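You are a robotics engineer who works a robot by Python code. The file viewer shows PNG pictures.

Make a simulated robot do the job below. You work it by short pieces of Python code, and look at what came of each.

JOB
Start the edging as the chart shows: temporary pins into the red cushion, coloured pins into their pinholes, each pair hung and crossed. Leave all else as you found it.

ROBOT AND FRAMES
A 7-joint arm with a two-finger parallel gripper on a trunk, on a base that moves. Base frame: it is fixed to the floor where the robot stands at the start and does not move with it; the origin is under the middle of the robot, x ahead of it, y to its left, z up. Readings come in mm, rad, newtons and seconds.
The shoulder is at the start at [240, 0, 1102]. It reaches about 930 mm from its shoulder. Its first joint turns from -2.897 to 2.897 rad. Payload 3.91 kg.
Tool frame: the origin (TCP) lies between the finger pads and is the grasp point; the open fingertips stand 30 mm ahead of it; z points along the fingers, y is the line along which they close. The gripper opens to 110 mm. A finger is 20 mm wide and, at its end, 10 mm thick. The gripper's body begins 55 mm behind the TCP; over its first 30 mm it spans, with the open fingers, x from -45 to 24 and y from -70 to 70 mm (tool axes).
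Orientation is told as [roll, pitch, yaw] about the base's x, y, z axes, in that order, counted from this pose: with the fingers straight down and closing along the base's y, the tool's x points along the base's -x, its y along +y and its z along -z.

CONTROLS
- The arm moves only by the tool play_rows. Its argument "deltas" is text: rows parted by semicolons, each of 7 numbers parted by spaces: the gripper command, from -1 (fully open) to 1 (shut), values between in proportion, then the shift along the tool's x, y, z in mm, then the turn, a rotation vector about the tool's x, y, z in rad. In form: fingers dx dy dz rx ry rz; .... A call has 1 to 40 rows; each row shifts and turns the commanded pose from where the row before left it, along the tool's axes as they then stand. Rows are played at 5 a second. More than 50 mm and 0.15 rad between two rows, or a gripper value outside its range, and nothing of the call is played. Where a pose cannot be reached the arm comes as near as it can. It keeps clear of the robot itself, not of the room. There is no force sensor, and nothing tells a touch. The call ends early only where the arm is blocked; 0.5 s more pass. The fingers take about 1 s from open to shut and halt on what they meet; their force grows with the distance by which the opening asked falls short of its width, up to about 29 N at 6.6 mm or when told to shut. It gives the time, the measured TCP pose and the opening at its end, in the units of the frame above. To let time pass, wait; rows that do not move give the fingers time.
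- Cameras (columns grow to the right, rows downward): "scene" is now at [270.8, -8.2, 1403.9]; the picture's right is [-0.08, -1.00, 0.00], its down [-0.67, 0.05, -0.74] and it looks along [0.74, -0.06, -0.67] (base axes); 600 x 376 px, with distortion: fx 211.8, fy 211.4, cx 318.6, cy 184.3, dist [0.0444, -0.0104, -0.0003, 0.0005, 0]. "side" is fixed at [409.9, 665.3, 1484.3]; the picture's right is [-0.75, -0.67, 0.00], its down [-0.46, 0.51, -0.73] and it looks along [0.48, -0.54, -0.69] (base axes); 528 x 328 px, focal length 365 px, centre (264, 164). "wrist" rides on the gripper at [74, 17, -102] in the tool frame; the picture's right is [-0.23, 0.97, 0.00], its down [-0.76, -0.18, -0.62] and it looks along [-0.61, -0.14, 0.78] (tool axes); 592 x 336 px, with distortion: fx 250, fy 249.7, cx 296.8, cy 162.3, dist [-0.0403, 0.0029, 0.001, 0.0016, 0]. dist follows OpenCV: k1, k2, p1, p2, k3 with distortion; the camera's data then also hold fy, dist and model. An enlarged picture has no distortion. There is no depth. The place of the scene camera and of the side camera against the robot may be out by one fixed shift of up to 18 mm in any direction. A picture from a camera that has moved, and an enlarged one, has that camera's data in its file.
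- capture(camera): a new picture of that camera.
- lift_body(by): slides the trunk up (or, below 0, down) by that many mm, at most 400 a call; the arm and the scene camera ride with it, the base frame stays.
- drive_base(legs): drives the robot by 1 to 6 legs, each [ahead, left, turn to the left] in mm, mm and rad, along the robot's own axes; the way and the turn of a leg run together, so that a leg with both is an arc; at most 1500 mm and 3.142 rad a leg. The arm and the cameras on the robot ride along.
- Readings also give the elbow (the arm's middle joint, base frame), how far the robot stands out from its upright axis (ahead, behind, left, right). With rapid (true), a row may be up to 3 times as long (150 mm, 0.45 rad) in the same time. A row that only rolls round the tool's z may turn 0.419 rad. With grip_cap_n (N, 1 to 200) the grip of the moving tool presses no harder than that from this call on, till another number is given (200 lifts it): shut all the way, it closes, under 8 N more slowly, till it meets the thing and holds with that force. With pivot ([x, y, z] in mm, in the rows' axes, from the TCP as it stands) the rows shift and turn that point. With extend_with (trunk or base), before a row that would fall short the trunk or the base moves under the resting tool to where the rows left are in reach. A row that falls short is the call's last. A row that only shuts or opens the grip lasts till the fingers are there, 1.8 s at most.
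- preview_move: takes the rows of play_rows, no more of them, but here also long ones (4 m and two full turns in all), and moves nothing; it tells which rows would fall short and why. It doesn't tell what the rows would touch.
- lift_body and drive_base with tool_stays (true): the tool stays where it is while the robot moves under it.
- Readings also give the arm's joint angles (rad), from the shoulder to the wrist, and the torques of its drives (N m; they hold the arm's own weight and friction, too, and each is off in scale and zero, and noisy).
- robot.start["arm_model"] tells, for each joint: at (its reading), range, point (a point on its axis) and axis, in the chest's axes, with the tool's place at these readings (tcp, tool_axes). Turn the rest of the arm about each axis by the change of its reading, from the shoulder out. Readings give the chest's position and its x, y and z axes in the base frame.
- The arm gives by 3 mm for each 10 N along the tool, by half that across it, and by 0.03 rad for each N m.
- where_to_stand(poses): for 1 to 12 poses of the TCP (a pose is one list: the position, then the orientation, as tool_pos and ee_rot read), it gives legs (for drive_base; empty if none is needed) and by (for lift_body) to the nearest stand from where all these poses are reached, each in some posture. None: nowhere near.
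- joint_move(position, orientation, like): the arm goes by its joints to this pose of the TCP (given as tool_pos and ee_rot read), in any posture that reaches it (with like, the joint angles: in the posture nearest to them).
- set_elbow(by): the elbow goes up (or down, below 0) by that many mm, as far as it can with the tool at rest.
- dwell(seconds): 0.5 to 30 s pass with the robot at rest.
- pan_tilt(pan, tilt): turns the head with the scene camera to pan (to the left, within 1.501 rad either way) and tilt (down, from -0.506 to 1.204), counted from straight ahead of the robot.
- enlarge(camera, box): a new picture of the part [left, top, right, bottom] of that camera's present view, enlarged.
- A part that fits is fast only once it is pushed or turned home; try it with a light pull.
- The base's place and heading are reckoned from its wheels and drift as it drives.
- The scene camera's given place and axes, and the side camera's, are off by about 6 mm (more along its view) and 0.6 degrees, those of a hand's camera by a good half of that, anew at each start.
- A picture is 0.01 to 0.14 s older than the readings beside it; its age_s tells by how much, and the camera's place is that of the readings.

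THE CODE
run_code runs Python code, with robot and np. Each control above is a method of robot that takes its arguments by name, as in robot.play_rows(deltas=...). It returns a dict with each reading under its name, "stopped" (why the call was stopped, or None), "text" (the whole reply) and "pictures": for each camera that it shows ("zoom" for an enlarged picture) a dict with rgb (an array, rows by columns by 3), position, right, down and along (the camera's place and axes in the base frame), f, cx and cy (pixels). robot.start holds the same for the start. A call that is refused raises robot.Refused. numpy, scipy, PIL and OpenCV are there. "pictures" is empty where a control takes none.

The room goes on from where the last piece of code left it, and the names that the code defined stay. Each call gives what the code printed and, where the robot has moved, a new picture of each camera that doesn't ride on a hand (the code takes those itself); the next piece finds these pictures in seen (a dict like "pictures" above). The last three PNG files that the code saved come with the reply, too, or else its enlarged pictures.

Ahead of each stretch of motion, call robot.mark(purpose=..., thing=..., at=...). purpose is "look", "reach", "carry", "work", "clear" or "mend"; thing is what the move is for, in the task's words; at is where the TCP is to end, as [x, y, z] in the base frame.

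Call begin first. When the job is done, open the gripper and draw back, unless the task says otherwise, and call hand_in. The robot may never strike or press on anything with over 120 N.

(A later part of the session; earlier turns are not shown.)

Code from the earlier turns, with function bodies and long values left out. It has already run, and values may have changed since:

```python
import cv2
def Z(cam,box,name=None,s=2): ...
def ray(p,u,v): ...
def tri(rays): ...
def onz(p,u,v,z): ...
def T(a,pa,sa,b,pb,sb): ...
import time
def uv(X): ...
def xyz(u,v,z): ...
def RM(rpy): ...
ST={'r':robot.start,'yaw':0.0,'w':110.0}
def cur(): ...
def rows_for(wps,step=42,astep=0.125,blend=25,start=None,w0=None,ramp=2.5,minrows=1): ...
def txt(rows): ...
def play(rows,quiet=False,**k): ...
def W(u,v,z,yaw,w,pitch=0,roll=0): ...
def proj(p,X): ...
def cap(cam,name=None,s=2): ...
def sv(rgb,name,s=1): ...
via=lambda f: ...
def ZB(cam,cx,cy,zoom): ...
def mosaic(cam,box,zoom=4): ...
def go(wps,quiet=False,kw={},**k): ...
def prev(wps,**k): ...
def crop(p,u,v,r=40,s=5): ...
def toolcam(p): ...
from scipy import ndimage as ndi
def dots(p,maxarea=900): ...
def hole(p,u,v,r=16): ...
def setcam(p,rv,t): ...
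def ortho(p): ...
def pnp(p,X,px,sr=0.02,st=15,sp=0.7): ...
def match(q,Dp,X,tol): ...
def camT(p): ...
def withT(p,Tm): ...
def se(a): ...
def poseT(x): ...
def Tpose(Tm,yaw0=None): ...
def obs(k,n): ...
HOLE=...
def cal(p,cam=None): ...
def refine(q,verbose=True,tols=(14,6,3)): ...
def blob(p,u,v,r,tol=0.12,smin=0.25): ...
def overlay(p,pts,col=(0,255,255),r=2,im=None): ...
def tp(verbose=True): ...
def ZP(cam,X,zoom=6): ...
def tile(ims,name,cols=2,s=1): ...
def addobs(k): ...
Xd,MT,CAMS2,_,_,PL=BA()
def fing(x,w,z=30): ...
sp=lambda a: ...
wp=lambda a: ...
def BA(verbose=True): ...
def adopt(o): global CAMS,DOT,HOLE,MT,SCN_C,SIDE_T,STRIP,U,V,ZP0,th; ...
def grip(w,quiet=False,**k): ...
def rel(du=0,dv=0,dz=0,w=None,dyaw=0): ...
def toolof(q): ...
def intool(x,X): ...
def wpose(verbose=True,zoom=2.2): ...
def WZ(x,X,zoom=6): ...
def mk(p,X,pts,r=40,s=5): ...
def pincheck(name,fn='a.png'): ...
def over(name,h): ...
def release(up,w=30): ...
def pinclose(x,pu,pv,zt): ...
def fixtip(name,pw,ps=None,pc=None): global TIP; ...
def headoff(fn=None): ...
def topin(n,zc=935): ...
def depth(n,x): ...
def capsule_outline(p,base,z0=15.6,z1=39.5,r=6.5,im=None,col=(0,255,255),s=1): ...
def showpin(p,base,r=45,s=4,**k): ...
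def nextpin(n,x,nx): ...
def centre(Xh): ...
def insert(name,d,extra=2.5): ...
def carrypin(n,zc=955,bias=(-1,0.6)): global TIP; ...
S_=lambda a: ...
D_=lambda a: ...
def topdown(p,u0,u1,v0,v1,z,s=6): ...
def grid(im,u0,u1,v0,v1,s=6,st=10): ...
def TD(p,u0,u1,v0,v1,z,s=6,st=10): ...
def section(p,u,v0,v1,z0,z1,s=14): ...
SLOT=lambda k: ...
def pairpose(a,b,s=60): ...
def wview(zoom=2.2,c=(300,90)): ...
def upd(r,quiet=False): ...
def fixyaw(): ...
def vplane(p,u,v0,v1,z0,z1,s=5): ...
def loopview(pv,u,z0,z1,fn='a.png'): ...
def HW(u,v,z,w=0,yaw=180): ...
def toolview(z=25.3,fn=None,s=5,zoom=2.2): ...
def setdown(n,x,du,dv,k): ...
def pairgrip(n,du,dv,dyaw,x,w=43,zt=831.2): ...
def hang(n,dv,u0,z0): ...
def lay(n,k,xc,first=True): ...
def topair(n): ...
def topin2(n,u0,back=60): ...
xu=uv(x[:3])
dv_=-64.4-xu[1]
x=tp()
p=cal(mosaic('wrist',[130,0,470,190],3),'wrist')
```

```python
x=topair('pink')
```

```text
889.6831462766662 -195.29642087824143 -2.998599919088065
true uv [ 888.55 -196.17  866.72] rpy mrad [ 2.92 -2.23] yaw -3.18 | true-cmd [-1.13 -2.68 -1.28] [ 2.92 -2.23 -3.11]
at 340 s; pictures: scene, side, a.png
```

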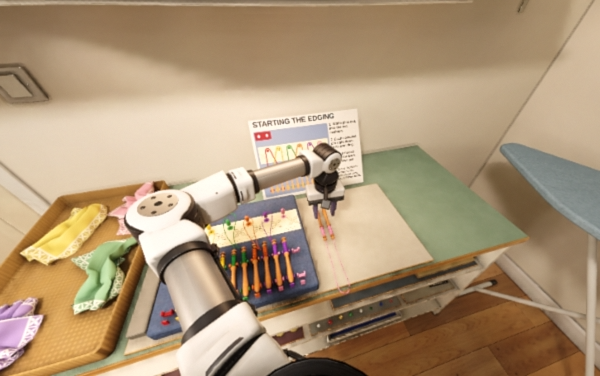

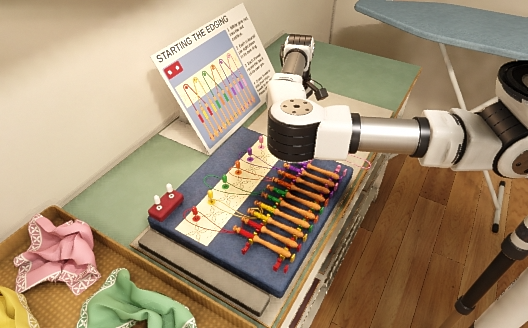

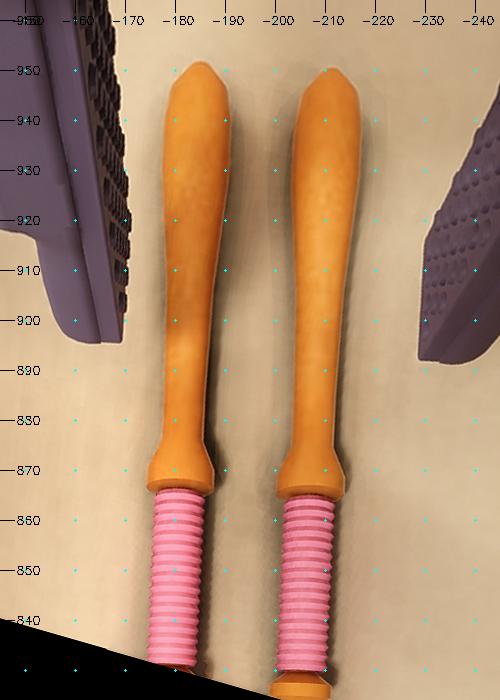

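```python
i0=pairgrip('pink',2.6,1.2,0.2,x,w=43,zt=831.0)
assert 20<ST['r']['grip_width']<22.5
pv=uv(HOLE['pink'])[1];c=uv(ST['cmd'][:3]);u0=955
robot.mark(purpose='carry',thing='pink pair to its pin',at=HW(u0,pv,1010)[:3])
wps=[W(c[0]-50,c[1]-3,1000,-3,0),W(850,-170,1078,60,0),HW(u0,pv+2.8,1056),HW(u0,pv+2.8,1014)]
prev(wps,blend=[40,40,20],step=42,astep=0.125,ramp=4)
go(wps,blend=[40,40,20],step=42,astep=0.125,ramp=4,quiet=True);fixyaw()
x=tp();print('w',ST['r']['grip_width']);tv=toolview(25.5);time.sleep(3)
b2,c2=loopview(pv,u0,830,980,'b.png');tile([b2,tv],'a.png',2,1.1)
```

```text
true uv [ 891.18 -194.02  830.48] rpy mrad [ 1.05 -1.35] yaw -3.08 | true-cmd [-1.1  -1.72 -1.8 ] [ 1.05 -1.35 -4.88]
w 21.8
34 every row is in reach
true uv [ 879.63  -62.53 1040.09] rpy mrad [-0.42 -3.79] yaw 179.48 | true-cmd [ 0.63 -1.9   0.59] [-0.42 -3.79 -9.  ]
w 21.8
at 358 s; pictures: scene, side, b.png, a.png
```

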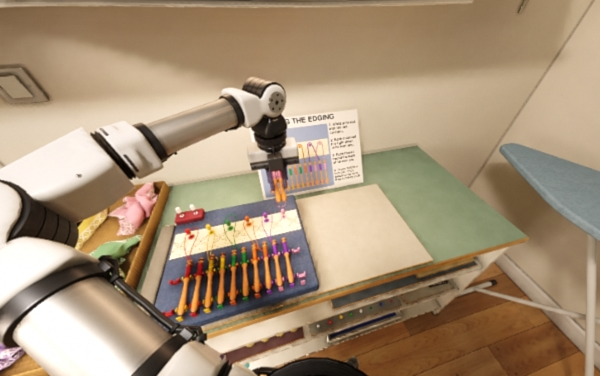

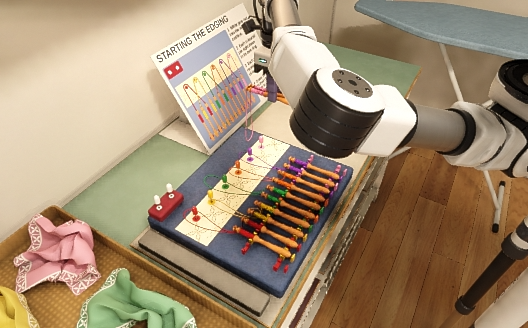

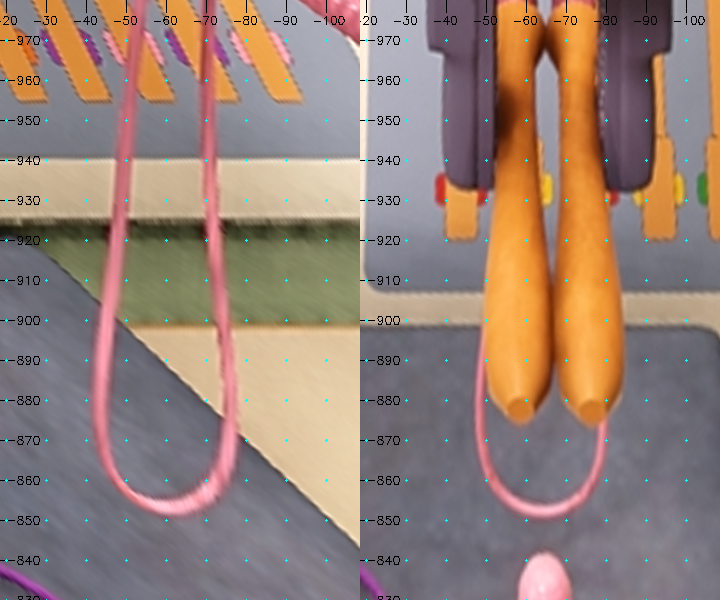

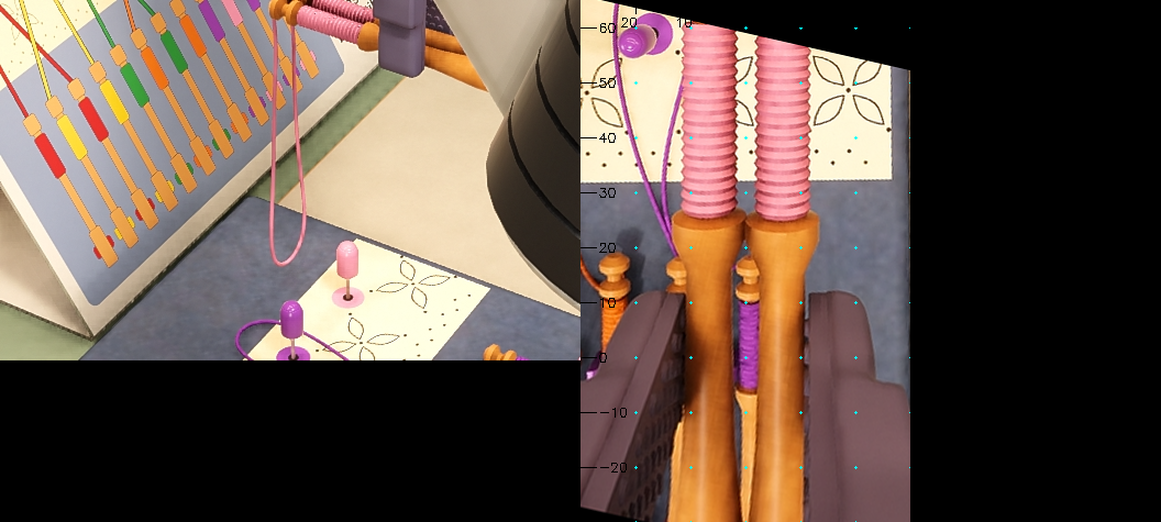

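```python
ST['cmd'][5]-=0.005
hang('pink',2.8,955,1002);print(ST['r']['grip_width'])
```

```text
21.6
at 363 s; pictures: scene, side, a.png
```

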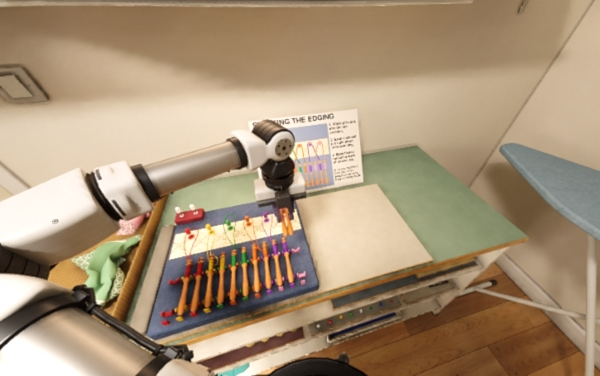

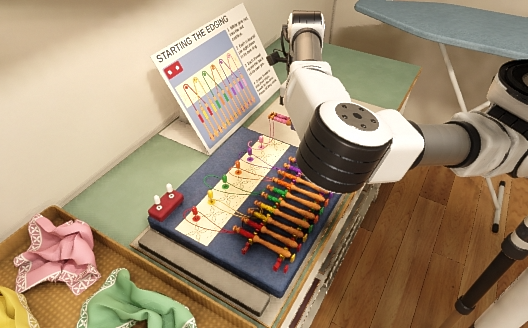

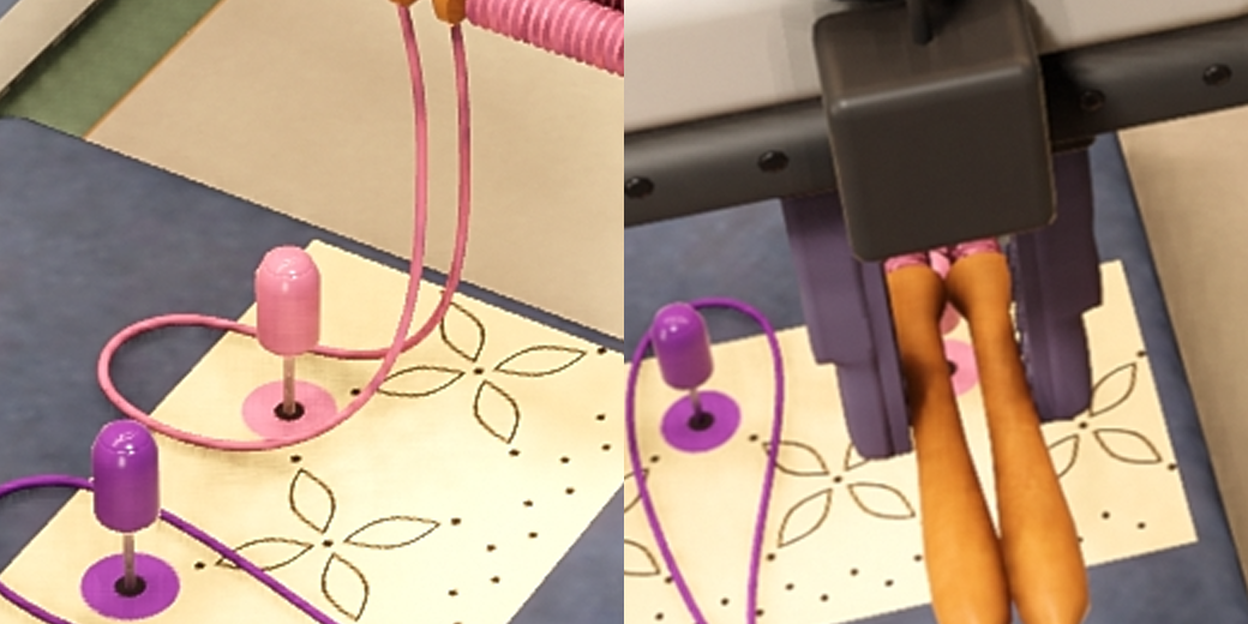

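```python
rv=SLOT(12)+7.2;uh=776.0-25.4+76+0.6;ZB_=25.3
robot.mark(purpose='carry',thing='pink pair: lay the bobbins in front of the pin',at=HW(uh,rv,861)[:3])
go([HW(858,rv+5,915),HW(uh,rv+1.8,882),HW(uh,rv+1.8,868)],blend=[15,6],step=18,ramp=2,quiet=True)
x=tp()
p=cal(mosaic('wrist',[130,0,470,190],3),'wrist')
tile([TD(p,685,815,-120,-10,854,5),TD(p,685,815,-120,-10,x[2]-ZB_,5)],'a.png',2);print(rv)
```

```text
true uv [751.08 -70.57 893.72] rpy mrad [ 0.84 -3.18] yaw 179.95 | true-cmd [-0.12 -2.14  0.22] [ 0.84 -3.18 -0.8 ]
-70.23000000000003
at 367 s; pictures: scene, side, a.png
```

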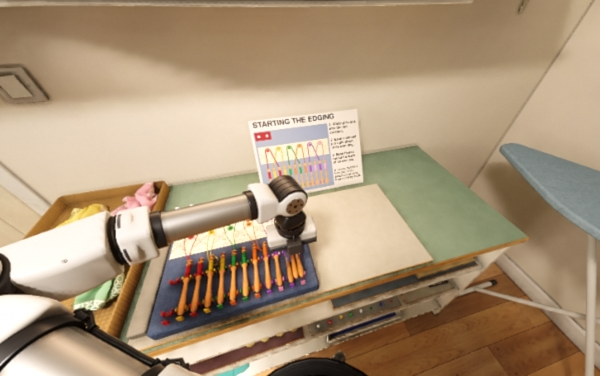

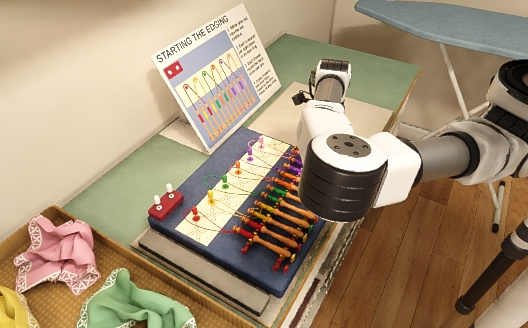

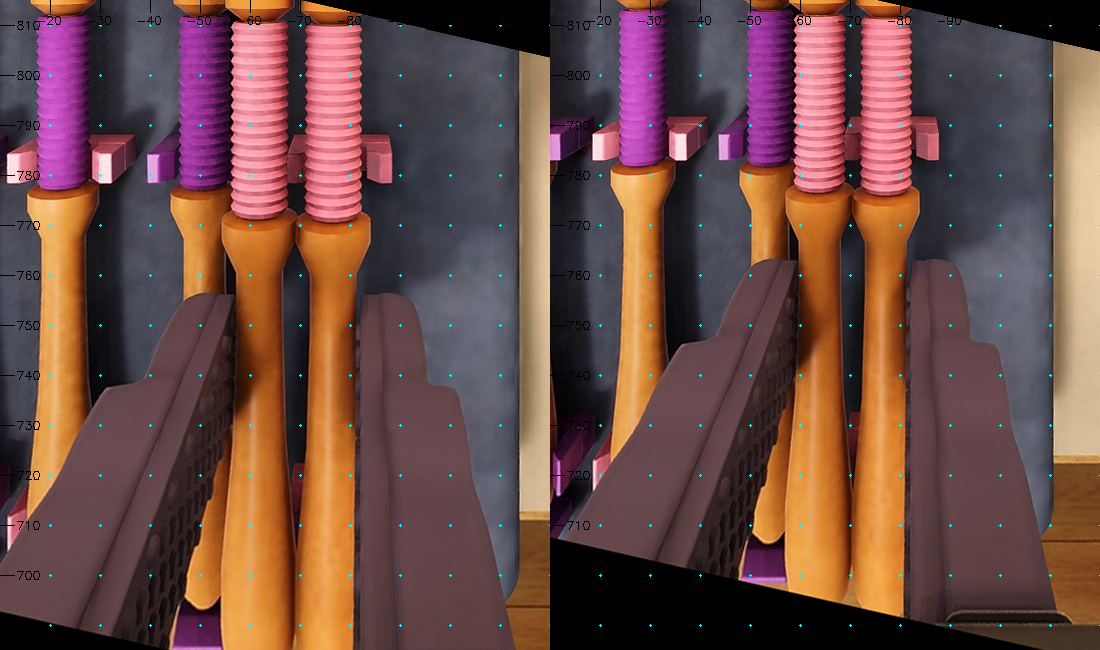

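```python
go([rel(-0.3,-0.3,-7.3)],step=5,ramp=1.5,quiet=True)
robot.mark(purpose='clear',thing='pink pair',at=list(ST['cmd'][:3]+[0,0,25]))
grip(32,True);x=tp()
p=cal(mosaic('wrist',[130,0,470,190],3),'wrist')
tile([TD(p,685,815,-120,-10,856,5)],'a.png',1)
```

```text
true uv [750.18 -71.28 886.05] rpy mrad [ 0.45 -3.48] yaw 179.96 | true-cmd [-0.72 -2.55 -0.15] [ 0.45 -3.48 -0.65]
at 371 s; pictures: scene, side, a.png
```

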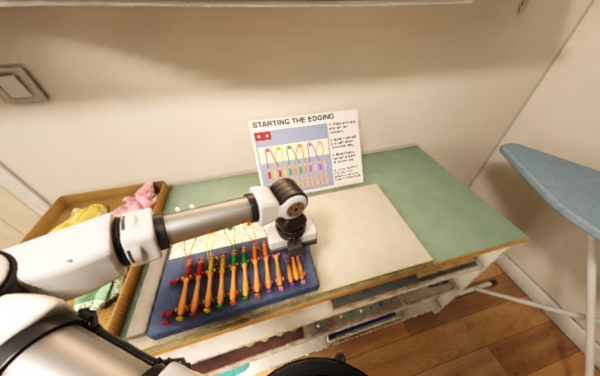

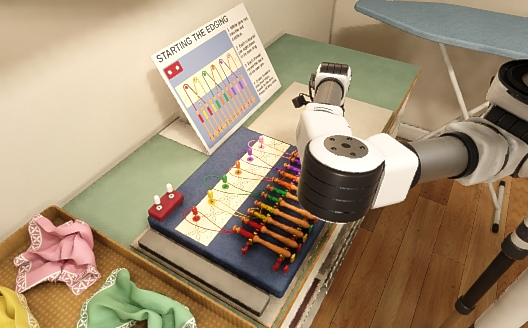

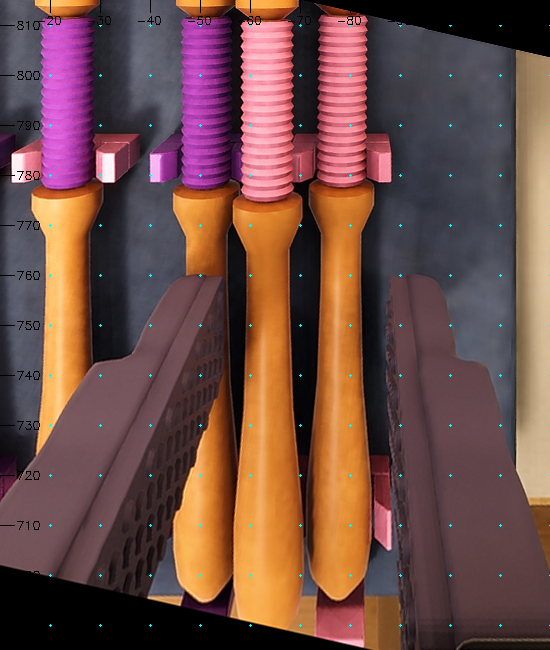

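```python
sS=refine(cal(mosaic('scene',[165,200,300,310],6),'scene'),False);sD=cal(mosaic('side',[175,130,320,270],6),'side')
tile([TD(sS,780,990,-70,260,843,4,20)],'a.png',1);sv(sD['rgb'],'b.png',1.3)
```

```text
at 371 s; pictures: a.png, b.png
```

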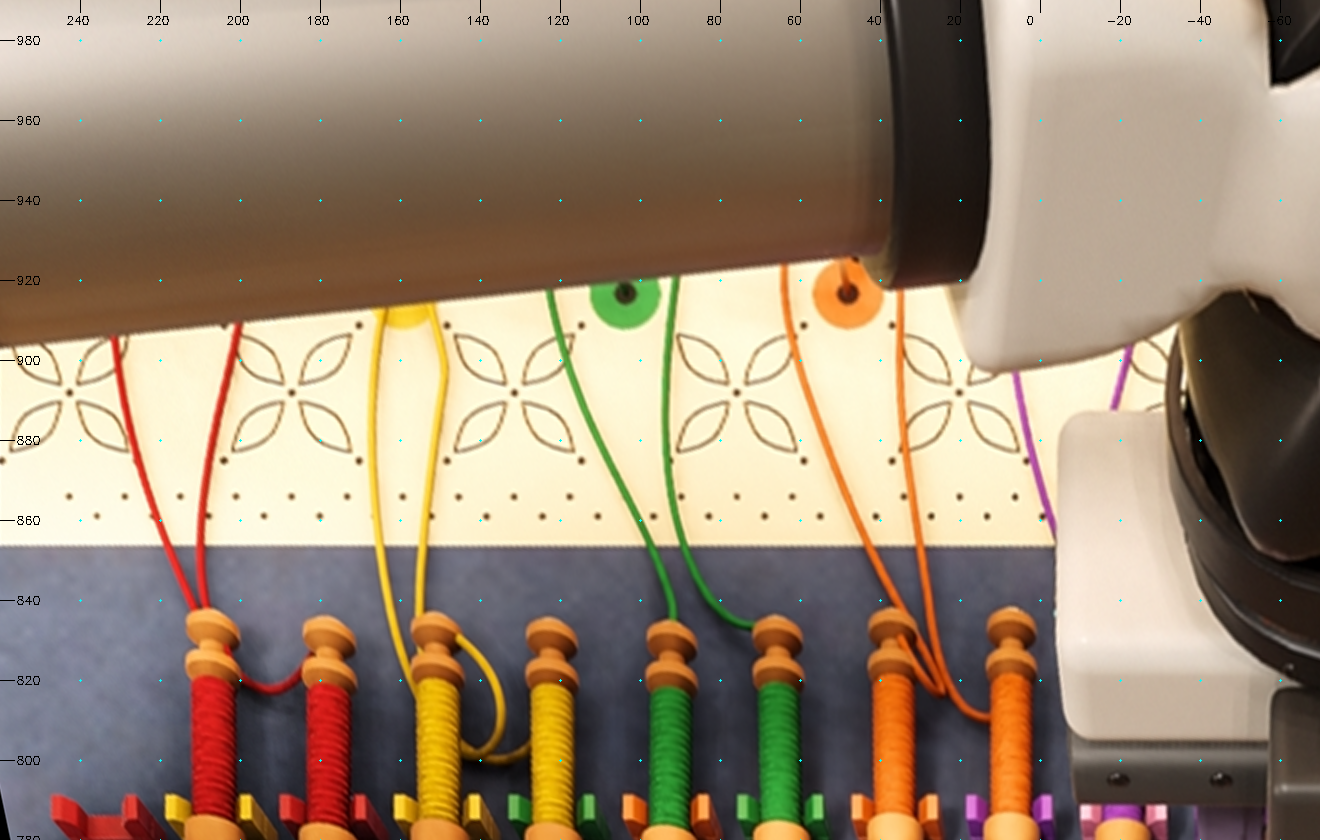

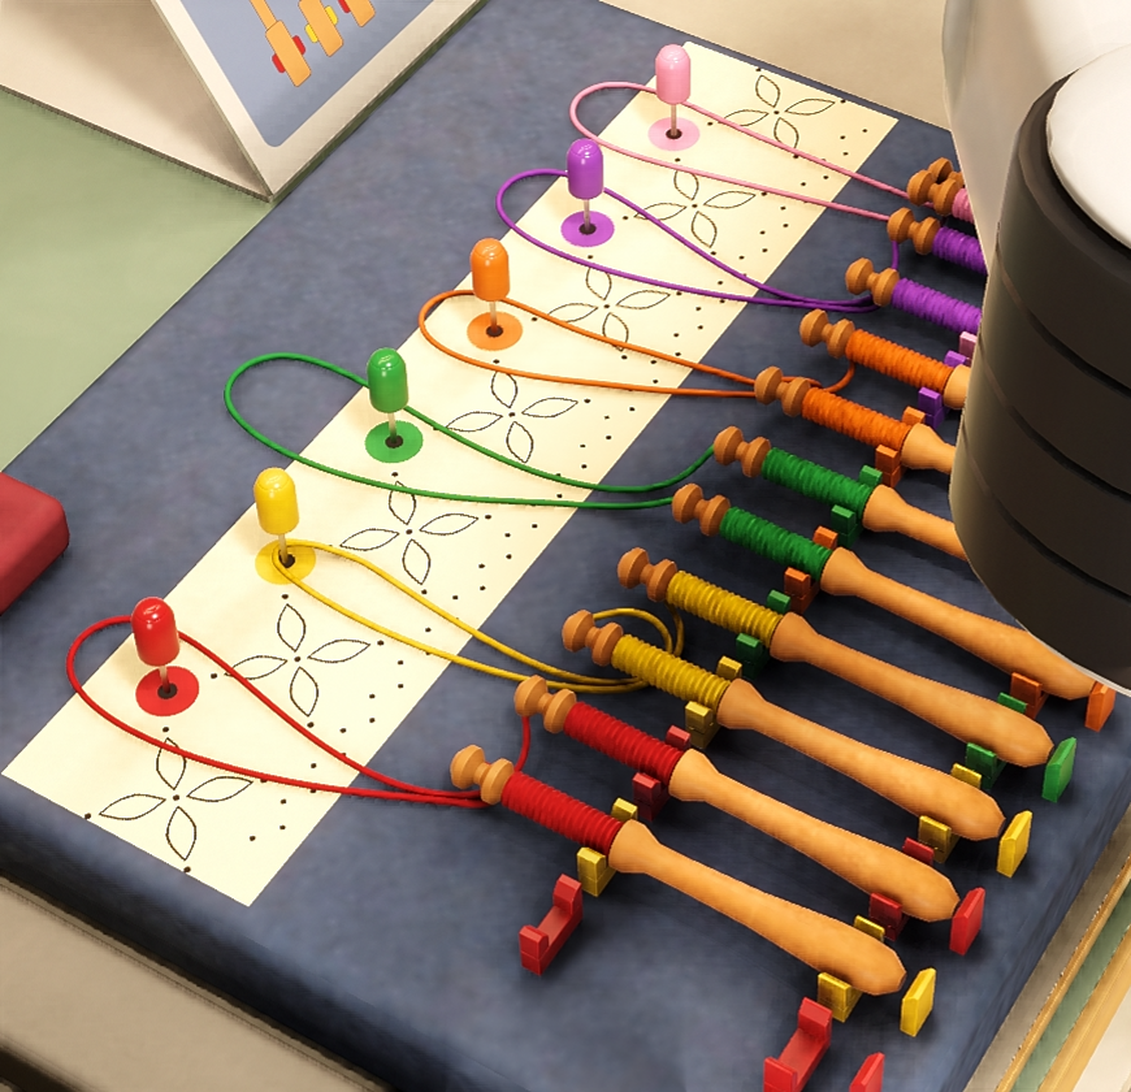

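```python
BIAS=np.array([0.3,2.2,0.3])
def SW(k,z,w,u=750): return W(u+BIAS[0],SLOT(k)+BIAS[1],z+BIAS[2],180,w)
def toslot(k,name,zc=899):
    c=uv(ST['cmd'][:3]);robot.mark(purpose='reach',thing=name,at=list(xyz(750,SLOT(k),875)))
    go([W(c[0],c[1],zc,180,min(ST['w'],24)),SW(k,zc,17),SW(k,875,17)],blend=[7,7],step=45 if abs(c[1]-SLOT(k))>80 else 16,ramp=2.5 if abs(c[1]-SLOT(k))>80 else 1.5,quiet=True)
    return tp()
def slotview(k,zs,fn='a.png',half=42,s=5):
    p=cal(mosaic('wrist',[170,0,440,190],3),'wrist');v=round(SLOT(k))
    tile([TD(p,688,800,v-half,v+half,z,s) for z in zs],fn,len(zs));return p
c=uv(ST['cmd'][:3]);robot.mark(purpose='reach',thing='left red bobbin',at=list(xyz(750,SLOT(2),875)))
go([W(c[0],c[1],906,180,32),SW(2,906,17),SW(2,893,17)],blend=[7,9],step=42,ramp=3,quiet=True)
x=tp();print(ST['r']['grip_width']);p=slotview(2,[850.7,854])
```

```text
true uv [748.73 203.66 893.71] rpy mrad [ 1.22 -7.2 ] yaw 180.18 | true-cmd [-1.57 -1.41  0.41] [ 1.22 -7.2   3.2 ]
18.4
at 374 s; pictures: scene, side, a.png
```

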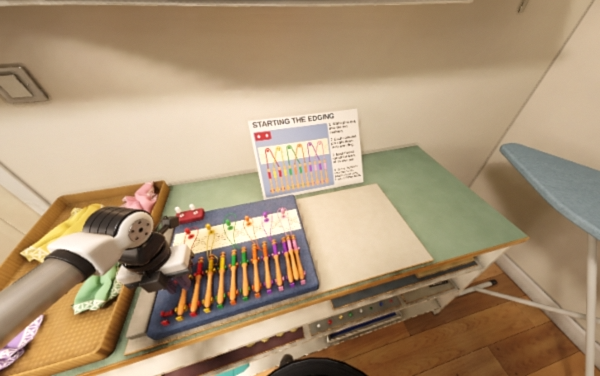

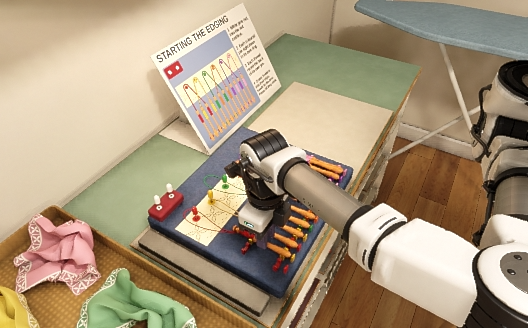

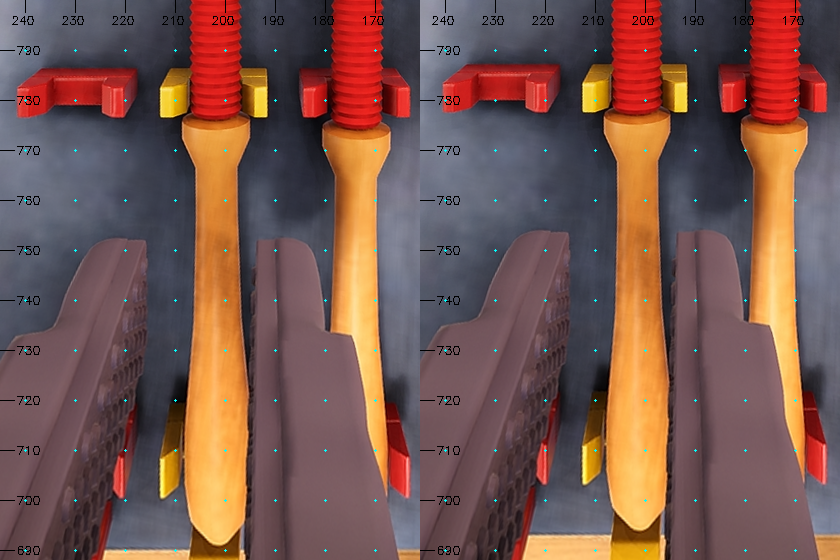

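```python
go([rel(1,-1.9,-6),rel(1,-1.9,-18.7)],blend=3,step=10,ramp=1.5,quiet=True)
x0=tp();r=grip(0,True,grip_cap_n=200);print('w',r['grip_width']);x1=tp()
robot.mark(purpose='carry',thing='left red bobbin to its clip',at=list(xyz(750,SLOT(1),875)))
go([rel(0,0,15),rel(-0.2,28.4,15),rel(-0.2,28.4,10)],blend=[4,3],step=12,ramp=1.5,quiet=True)
x=tp();p=slotview(1,[854,850.7+x[2]-x1[2]])
```

```text
true uv [750.45 200.84 875.95] rpy mrad [ 3.15 -8.14] yaw 180.34 | true-cmd [-0.85 -2.33  1.35] [ 3.15 -8.14  6.  ]
w 8.0
true uv [750.31 201.41 875.99] rpy mrad [ 2.02 -8.33] yaw 180.4 | true-cmd [-0.99 -1.76  1.39] [ 2.02 -8.33  6.99]
true uv [751.19 230.1  883.52] rpy mrad [ 1.66 -7.33] yaw 180.29 | true-cmd [ 0.09 -1.47 -1.08] [ 1.66 -7.33  5.13]
at 378 s; pictures: scene, side, a.png
```

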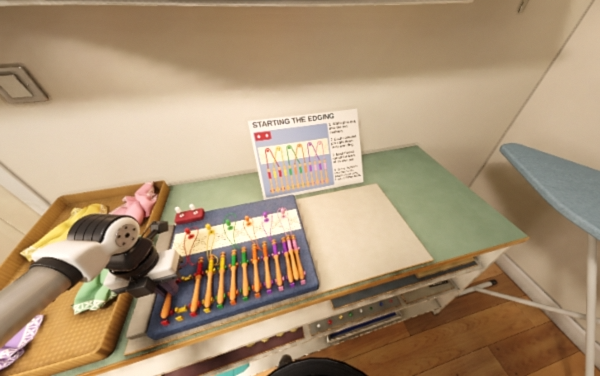

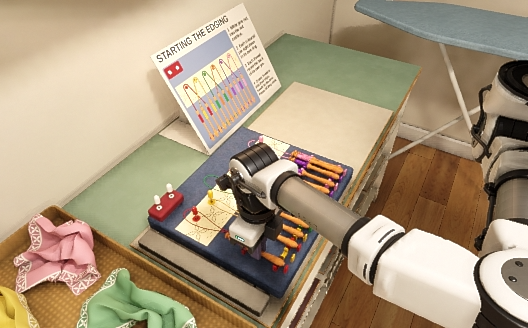

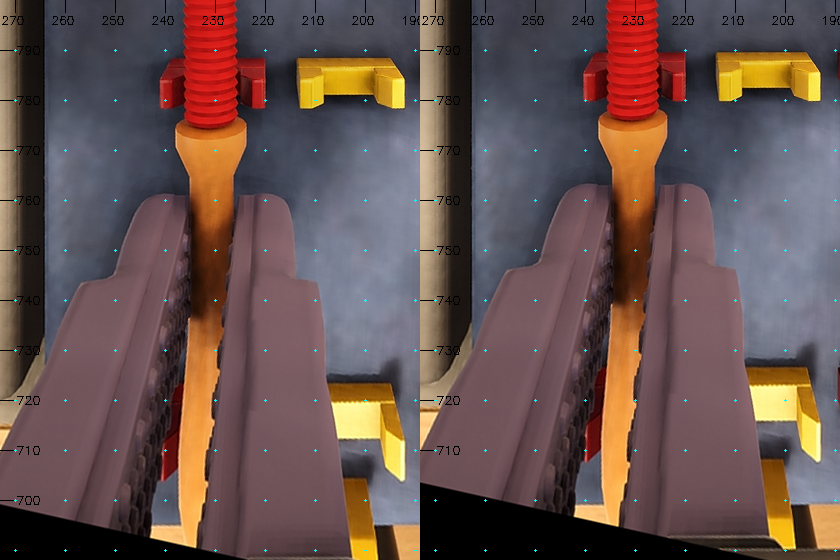

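```python
def tq(): return np.array(ST['r']['joint torques'])
def flow(a,b,box):
    """sub-pixel shift of the background between two hand-camera pictures"""
    g=lambda p:cv2.cvtColor(p['rgb'],cv2.COLOR_RGB2GRAY).astype(np.float32)[box[1]:box[3],box[0]:box[2]]
    A,B=g(a),g(b);return np.array(cv2.phaseCorrelate(A,B,cv2.createHanningWindow(A.shape[::-1],cv2.CV_32F))[0])
robot.mark(purpose='work',thing='left red bobbin: press till it clicks',at=list(xyz(750,SLOT(1),873)))
print('free',tq())
go([rel(0,0,-14)],step=6,ramp=1.5,quiet=True);xp=tp();print('press',tq());pa=wview()
robot.mark(purpose='work',thing='left red bobbin: light pull',at=list(xyz(750,SLOT(1),877)))
go([rel(0,0,5.6)],step=6,ramp=1,quiet=True);xq=tp();print('pull',tq(),'rise',xq[2]-xp[2]);pb=wview()
tile([pa,pb],'a.png',2,1.2)
```

```text
free [-0.49 13.43 -8.49  0.69  0.18  0.03 -0.05]
true uv [748.19 230.57 876.55] rpy mrad [ -1.6  -11.02] yaw 180.42 | true-cmd [-2.91 -1.    5.95] [ -1.6  -11.02   7.41]
press [ 2.24 10.34 -4.13  0.7   0.18 -1.07  0.02]
true uv [747.91 230.57 875.88] rpy mrad [-0.84 -8.89] yaw 180.14 | true-cmd [-3.19 -1.   -0.32] [-0.84 -8.89  2.49]
pull [ 1.74 13.58 -9.98  0.97  0.12 -0.86  0.07] rise -0.6728809894336791
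at 380 s; pictures: scene, side, a.png
```

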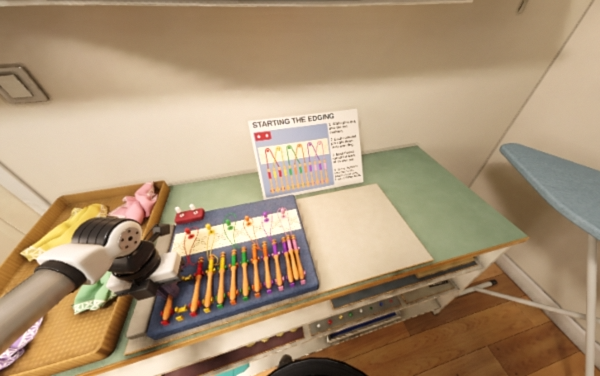

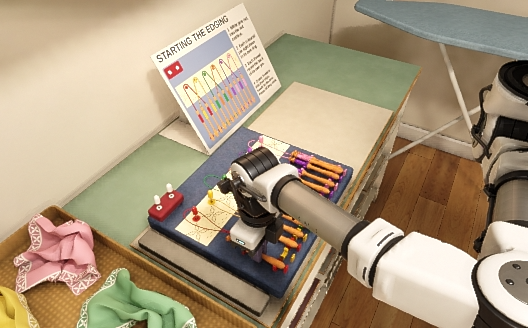

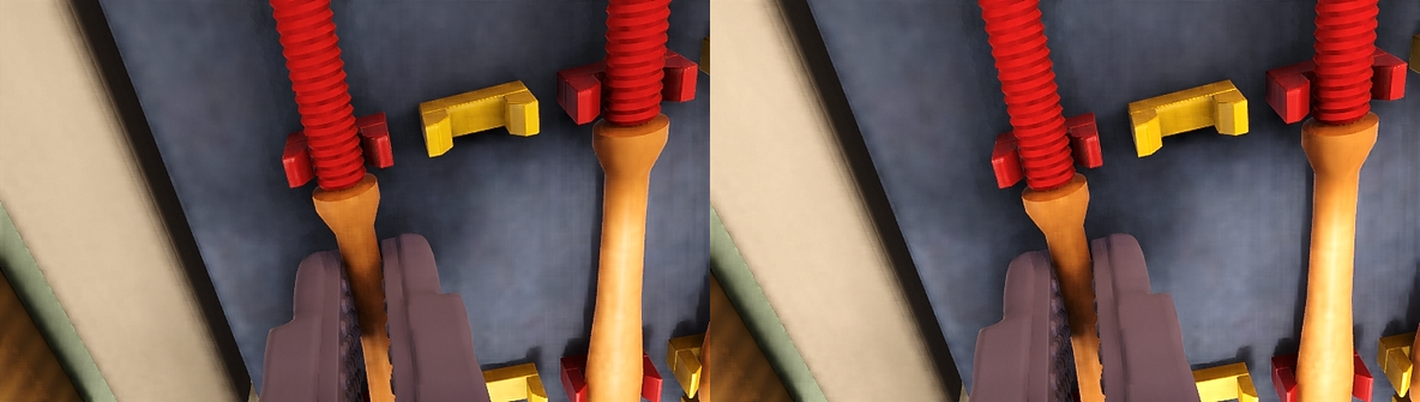

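```python
def letgo(down,name):
    robot.mark(purpose='clear',thing=name,at=list(ST['cmd'][:3]+[0,0,22]))
    play([[1,0,0,down,0,0,0],[1-17/55,0,0,0,0,0,0]],True);ST['cmd'][:3]+=RM(ST['cmd'][3:])@[0,0,down]
def boff(k,x):
    """lateral place of the bobbin under the hand, from its wound part and collar"""
    p=withT(ZB('wrist',300,80,3),MT);zt=x[2]-850.7
    yy,xx=np.meshgrid(np.arange(-14,14,0.1),np.arange(14,50,0.2))
    X=np.c_[xx.ravel(),yy.ravel(),np.full(xx.size,zt)];px=(proj(p,X)-.5).astype(np.float32).reshape(*xx.shape,2)
    im=cv2.remap(p['rgb'],px[...,0],px[...,1],cv2.INTER_LINEAR).astype(float)
    R,G,B=im[...,0],im[...,1],im[...,2];wood=(R>1.7*B+8)&(G>1.12*B)&(R>1.2*G)
    i0,i1=0,20   # x 14..18: the waist
    ys=[];
    for i in range(i0,i1):
        lab,n=ndi.label(wood[i]);
        if n: 
            best=max(range(1,n+1),key=lambda l:(lab==l).sum()-abs(yy[0][lab==l].mean())*5);m=lab==best
            ys.append([(yy[0][m].min()+yy[0][m].max())/2,m.sum()*0.1])
    ys=np.median(ys,0);print('bobbin y in tool %.2f width %.1f'%tuple(ys));return ys[0]
def takeslot(k,name):
    x=toslot(k,name);y=boff(k,x);assert abs(y)<3.6
    if abs(y)>0.5: go([rel(0,-y,0,w=14)],ramp=0.5,quiet=True)
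    r=grip(0,True);print('w',r['grip_width']);assert 7<r['grip_width']<9.5
    ST['z0']=ST['cmd'][2];ST['tq0']=tq()
def presspull(k,name,press=4.0,pull=2.0,fn='b.png'):
    robot.mark(purpose='work',thing=name+': press till it clicks',at=list(xyz(750,SLOT(k),873)))
    go([rel(0,0,ST['z0']-press-ST['cmd'][2])],step=6,ramp=1.5,quiet=True);t1=tq();pa=wview()
    robot.mark(purpose='work',thing=name+': light pull',at=list(xyz(750,SLOT(k),877)))
    go([rel(0,0,press+pull)],step=7,ramp=1,quiet=True);t2=tq();pb=wview()
    print('tq grip',ST['tq0'],'\n   press',t1-ST['tq0'],'\n   pull',t2-ST['tq0'])
    print('flow L',flow(pa,pb,(20,60,200,335)),'R',flow(pa,pb,(400,40,590,335)))
    tile([pa,pb],fn,2,1)
letgo(1.6,'left red bobbin')
takeslot(3,'right red bobbin')
presspull(3,'right red bobbin')
```

```text
true uv [749.85 175.52 875.82] rpy mrad [ 3.07 -1.01] yaw 180.11 | true-cmd [-0.45 -1.52  0.52] [ 3.07 -1.01  2.  ]
bobbin y in tool 0.95 width 11.0
w 7.9
tq grip [ 0.51 12.92 -7.62  1.09 -0.05  0.14 -0.02] 
   press [-0.82 -2.46  4.34 -0.58  0.07  0.44  0.02] 
   pull [-0.12 -0.09 -0.69  0.01 -0.2  -0.12  0.12]
flow L [-1.98 -3.19] R [-2.87 -2.18]
at 386 s; pictures: scene, side, b.png
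```

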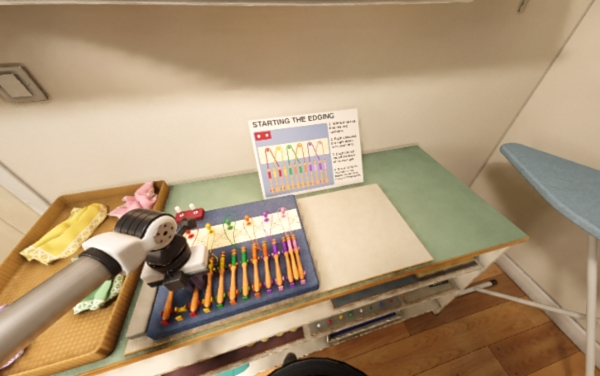

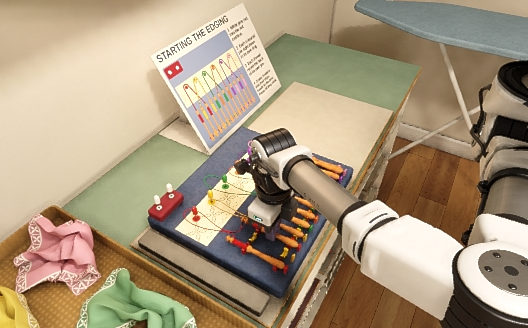

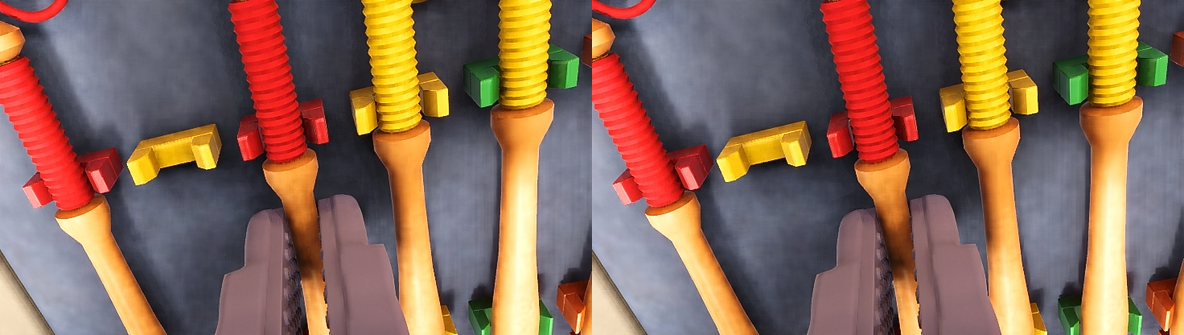

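```python
print('first bobbin flow',flow(pa,pb,(320,40,590,335)))
x=tp()
p=cal(mosaic('wrist',[100,0,480,190],3),'wrist')
tile([TD(p,685,815,130,245,850.7,6)],'a.png',1)
b=ZP('side',xyz(745,205,850),6);sv(b['rgb'],'b.png',2)
```

```text
first bobbin flow [-0.66 -0.54]
true uv [749.88 174.16 876.8 ] rpy mrad [ 1.27 -1.67] yaw 180.18 | true-cmd [-0.42 -1.93 -0.5 ] [ 1.27 -1.67  3.22]
at 386 s; pictures: a.png, b.png
```

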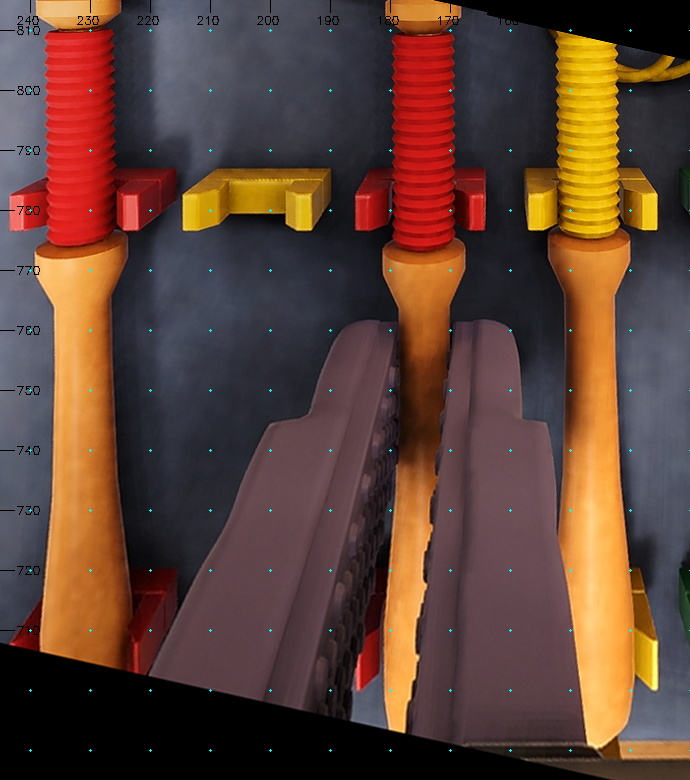

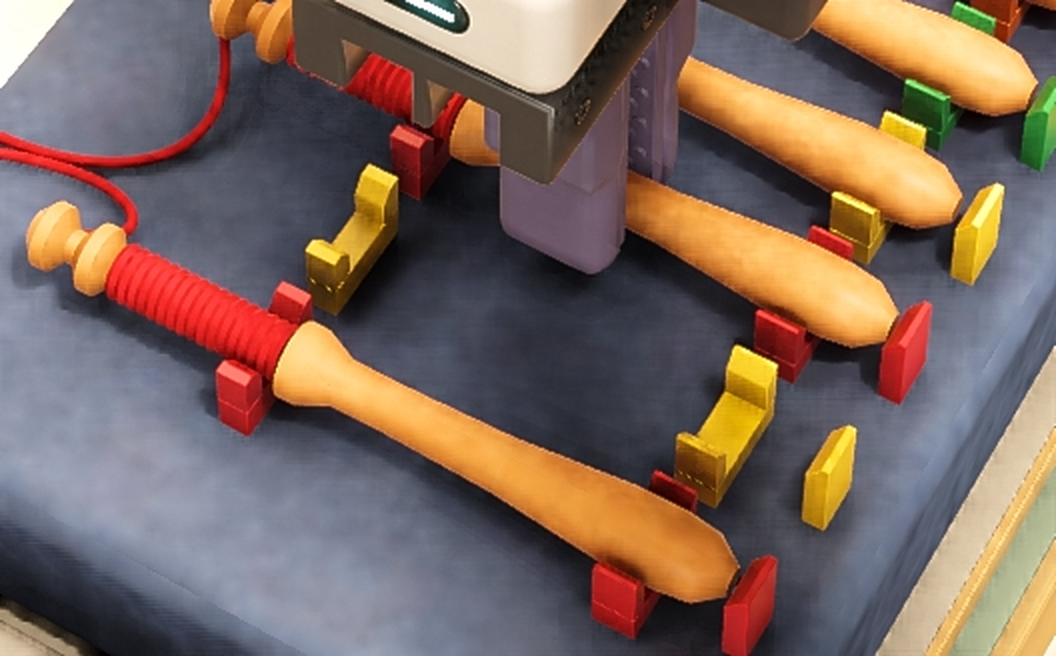

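```python
robot.mark(purpose='mend',thing='right red bobbin: lift clear to press it again',at=list(xyz(750,SLOT(3),887)))
go([rel(0,0,11)],step=8,ramp=1,quiet=True);print(tq()-ST['tq0'])
presspull(3,'right red bobbin',5.5,1.3)
```

```text
[-0.16 -0.16 -0.09 -1.01  0.13  0.04  0.02]
tq grip [ 0.51 12.92 -7.62  1.09 -0.05  0.14 -0.02] 
   press [-0.85 -2.43  5.43 -0.53  0.18  0.3   0.03] 
   pull [-1.04  0.82 -0.43  0.93 -0.28  0.39  0.  ]
flow L [-0.04 -0.14] R [0.11 0.22]
at 389 s; pictures: scene, side, b.png
```

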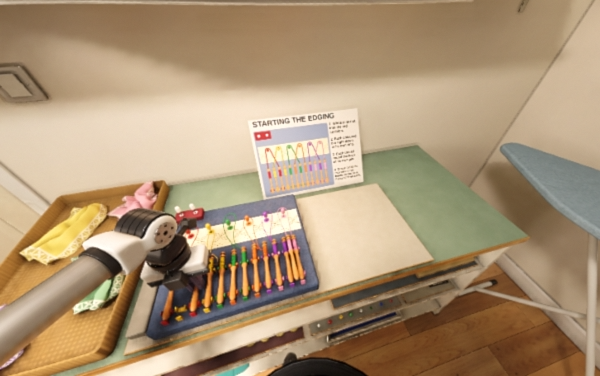

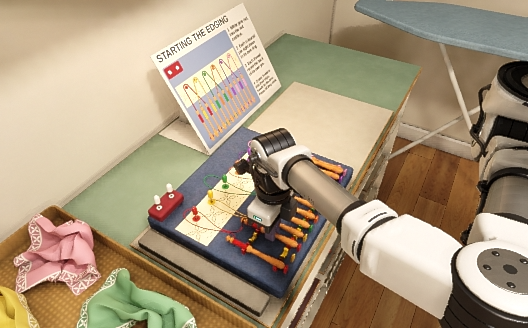

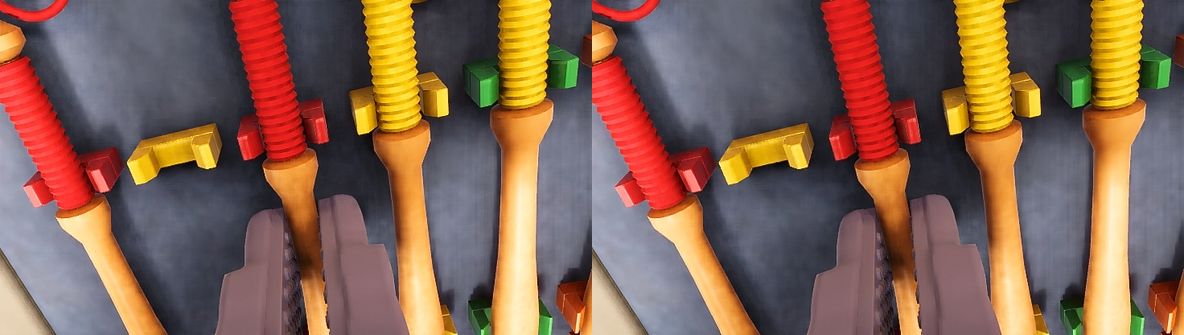

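```python
letgo(1.3,'right red bobbin')
def shift(k0,k1,name,lift,du=0,fn='a.png'):
    takeslot(k0,name);x1=tp(False)
    robot.mark(purpose='carry',thing=name+' to its clip',at=list(xyz(750,SLOT(k1),875)))
    d=SLOT(k1)-SLOT(k0)
    if lift>20: go([rel(0,0,lift),rel(du,d,lift),rel(du,d,11)],blend=25,step=24,ramp=2,quiet=True)
    else: go([rel(0,0,lift),rel(du,d,lift),rel(du,d,10)],blend=[4,3],step=12,ramp=1.5,quiet=True)
    x=tp();slotview(k1,[854,850.7+ST['cmd'][2]-ST['z0']],fn)
shift(4,2,'left yellow bobbin',72,-0.5)
b=ZP('side',xyz(860,180,845),5);sv(b['rgb'],'b.png',1.6)
```

```text
true uv [750.67 147.03 875.67] rpy mrad [-1.58 -5.96] yaw 179.99 | true-cmd [ 0.37 -1.98  0.37] [-1.58 -5.96 -0.16]
bobbin y in tool -0.00 width 9.3
w 7.8
true uv [748.38 201.49 886.31] rpy mrad [-1.29 -3.88] yaw 180.04 | true-cmd [-1.42 -3.58  0.01] [-1.29 -3.88  0.71]
at 395 s; pictures: scene, side, a.png, b.png
```

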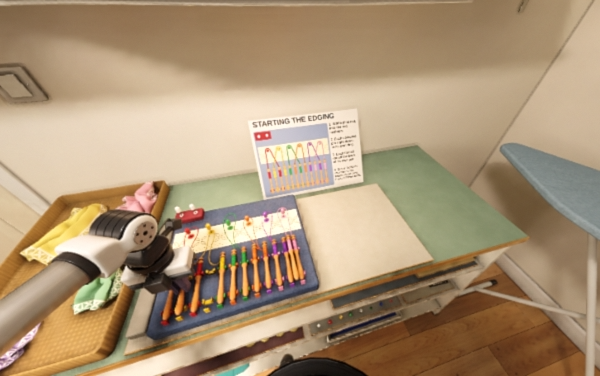

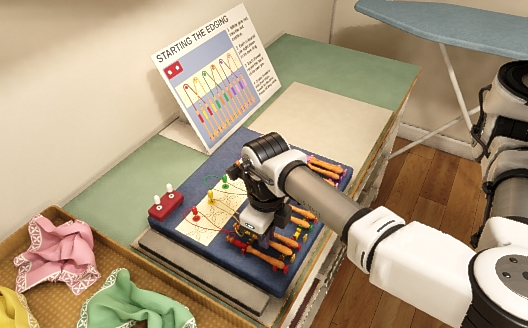

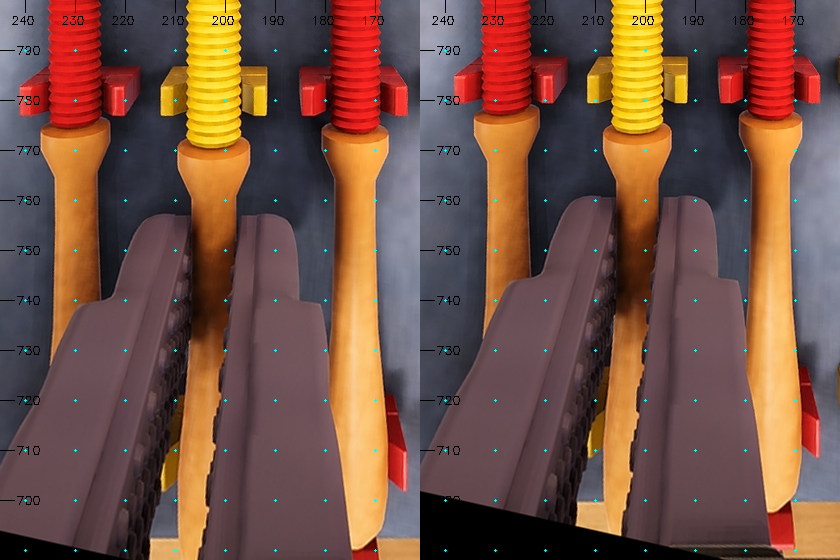

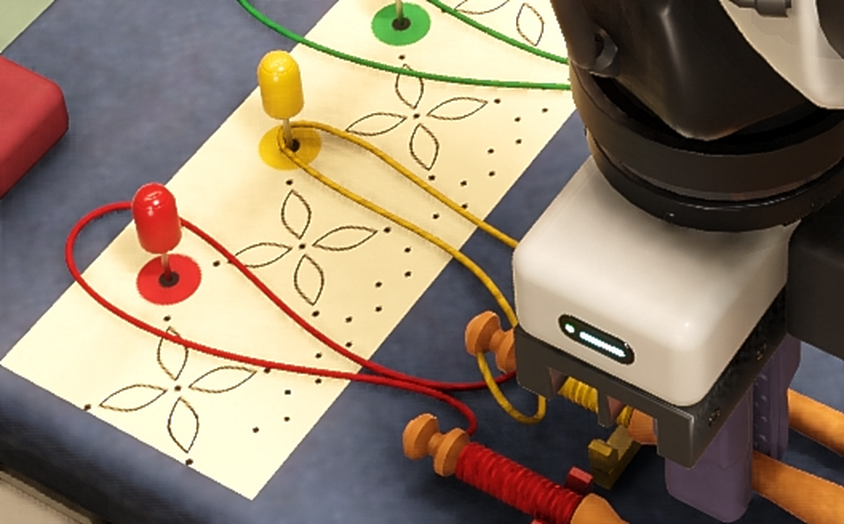

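```python
def presspull(k,name,du=0,dv=0,press=5.0,pull=1.2):
    robot.mark(purpose='work',thing=name+': press till it clicks',at=list(xyz(750,SLOT(k),873)))
    h=ST['cmd'][2]-ST['z0']
    go(([rel(du,dv,-3)] if h>6 else [])+[rel(du,dv,-h-press)],blend=2,step=6,ramp=1.5,quiet=True);t1=tq();pa=wview()
    robot.mark(purpose='work',thing=name+': light pull',at=list(xyz(750,SLOT(k),877)))
    go([rel(0,0,press+pull)],step=7,ramp=1,quiet=True);t2=tq();pb=wview()
    f1,f2=flow(pa,pb,(20,60,200,335)),flow(pa,pb,(400,40,590,335))
    print(name,'press',t1-ST['tq0'],'pull',t2-ST['tq0'],'flow',f1,f2)
    ST['pp']=(pa,pb);return (f1[1]+f2[1])/2
f=presspull(2,'left yellow bobbin',0.3,0.5)
tile(ST['pp'],'b.png',2,1)
```

```text
left yellow bobbin press [ 0.   -1.61  3.84 -0.62  0.85 -0.12 -0.03] pull [-0.68  1.19 -0.6  -0.63  0.43  0.32 -0.02] flow [ 2.99 -2.09] [-0.82 -1.06]
at 397 s; pictures: scene, side, b.png
```

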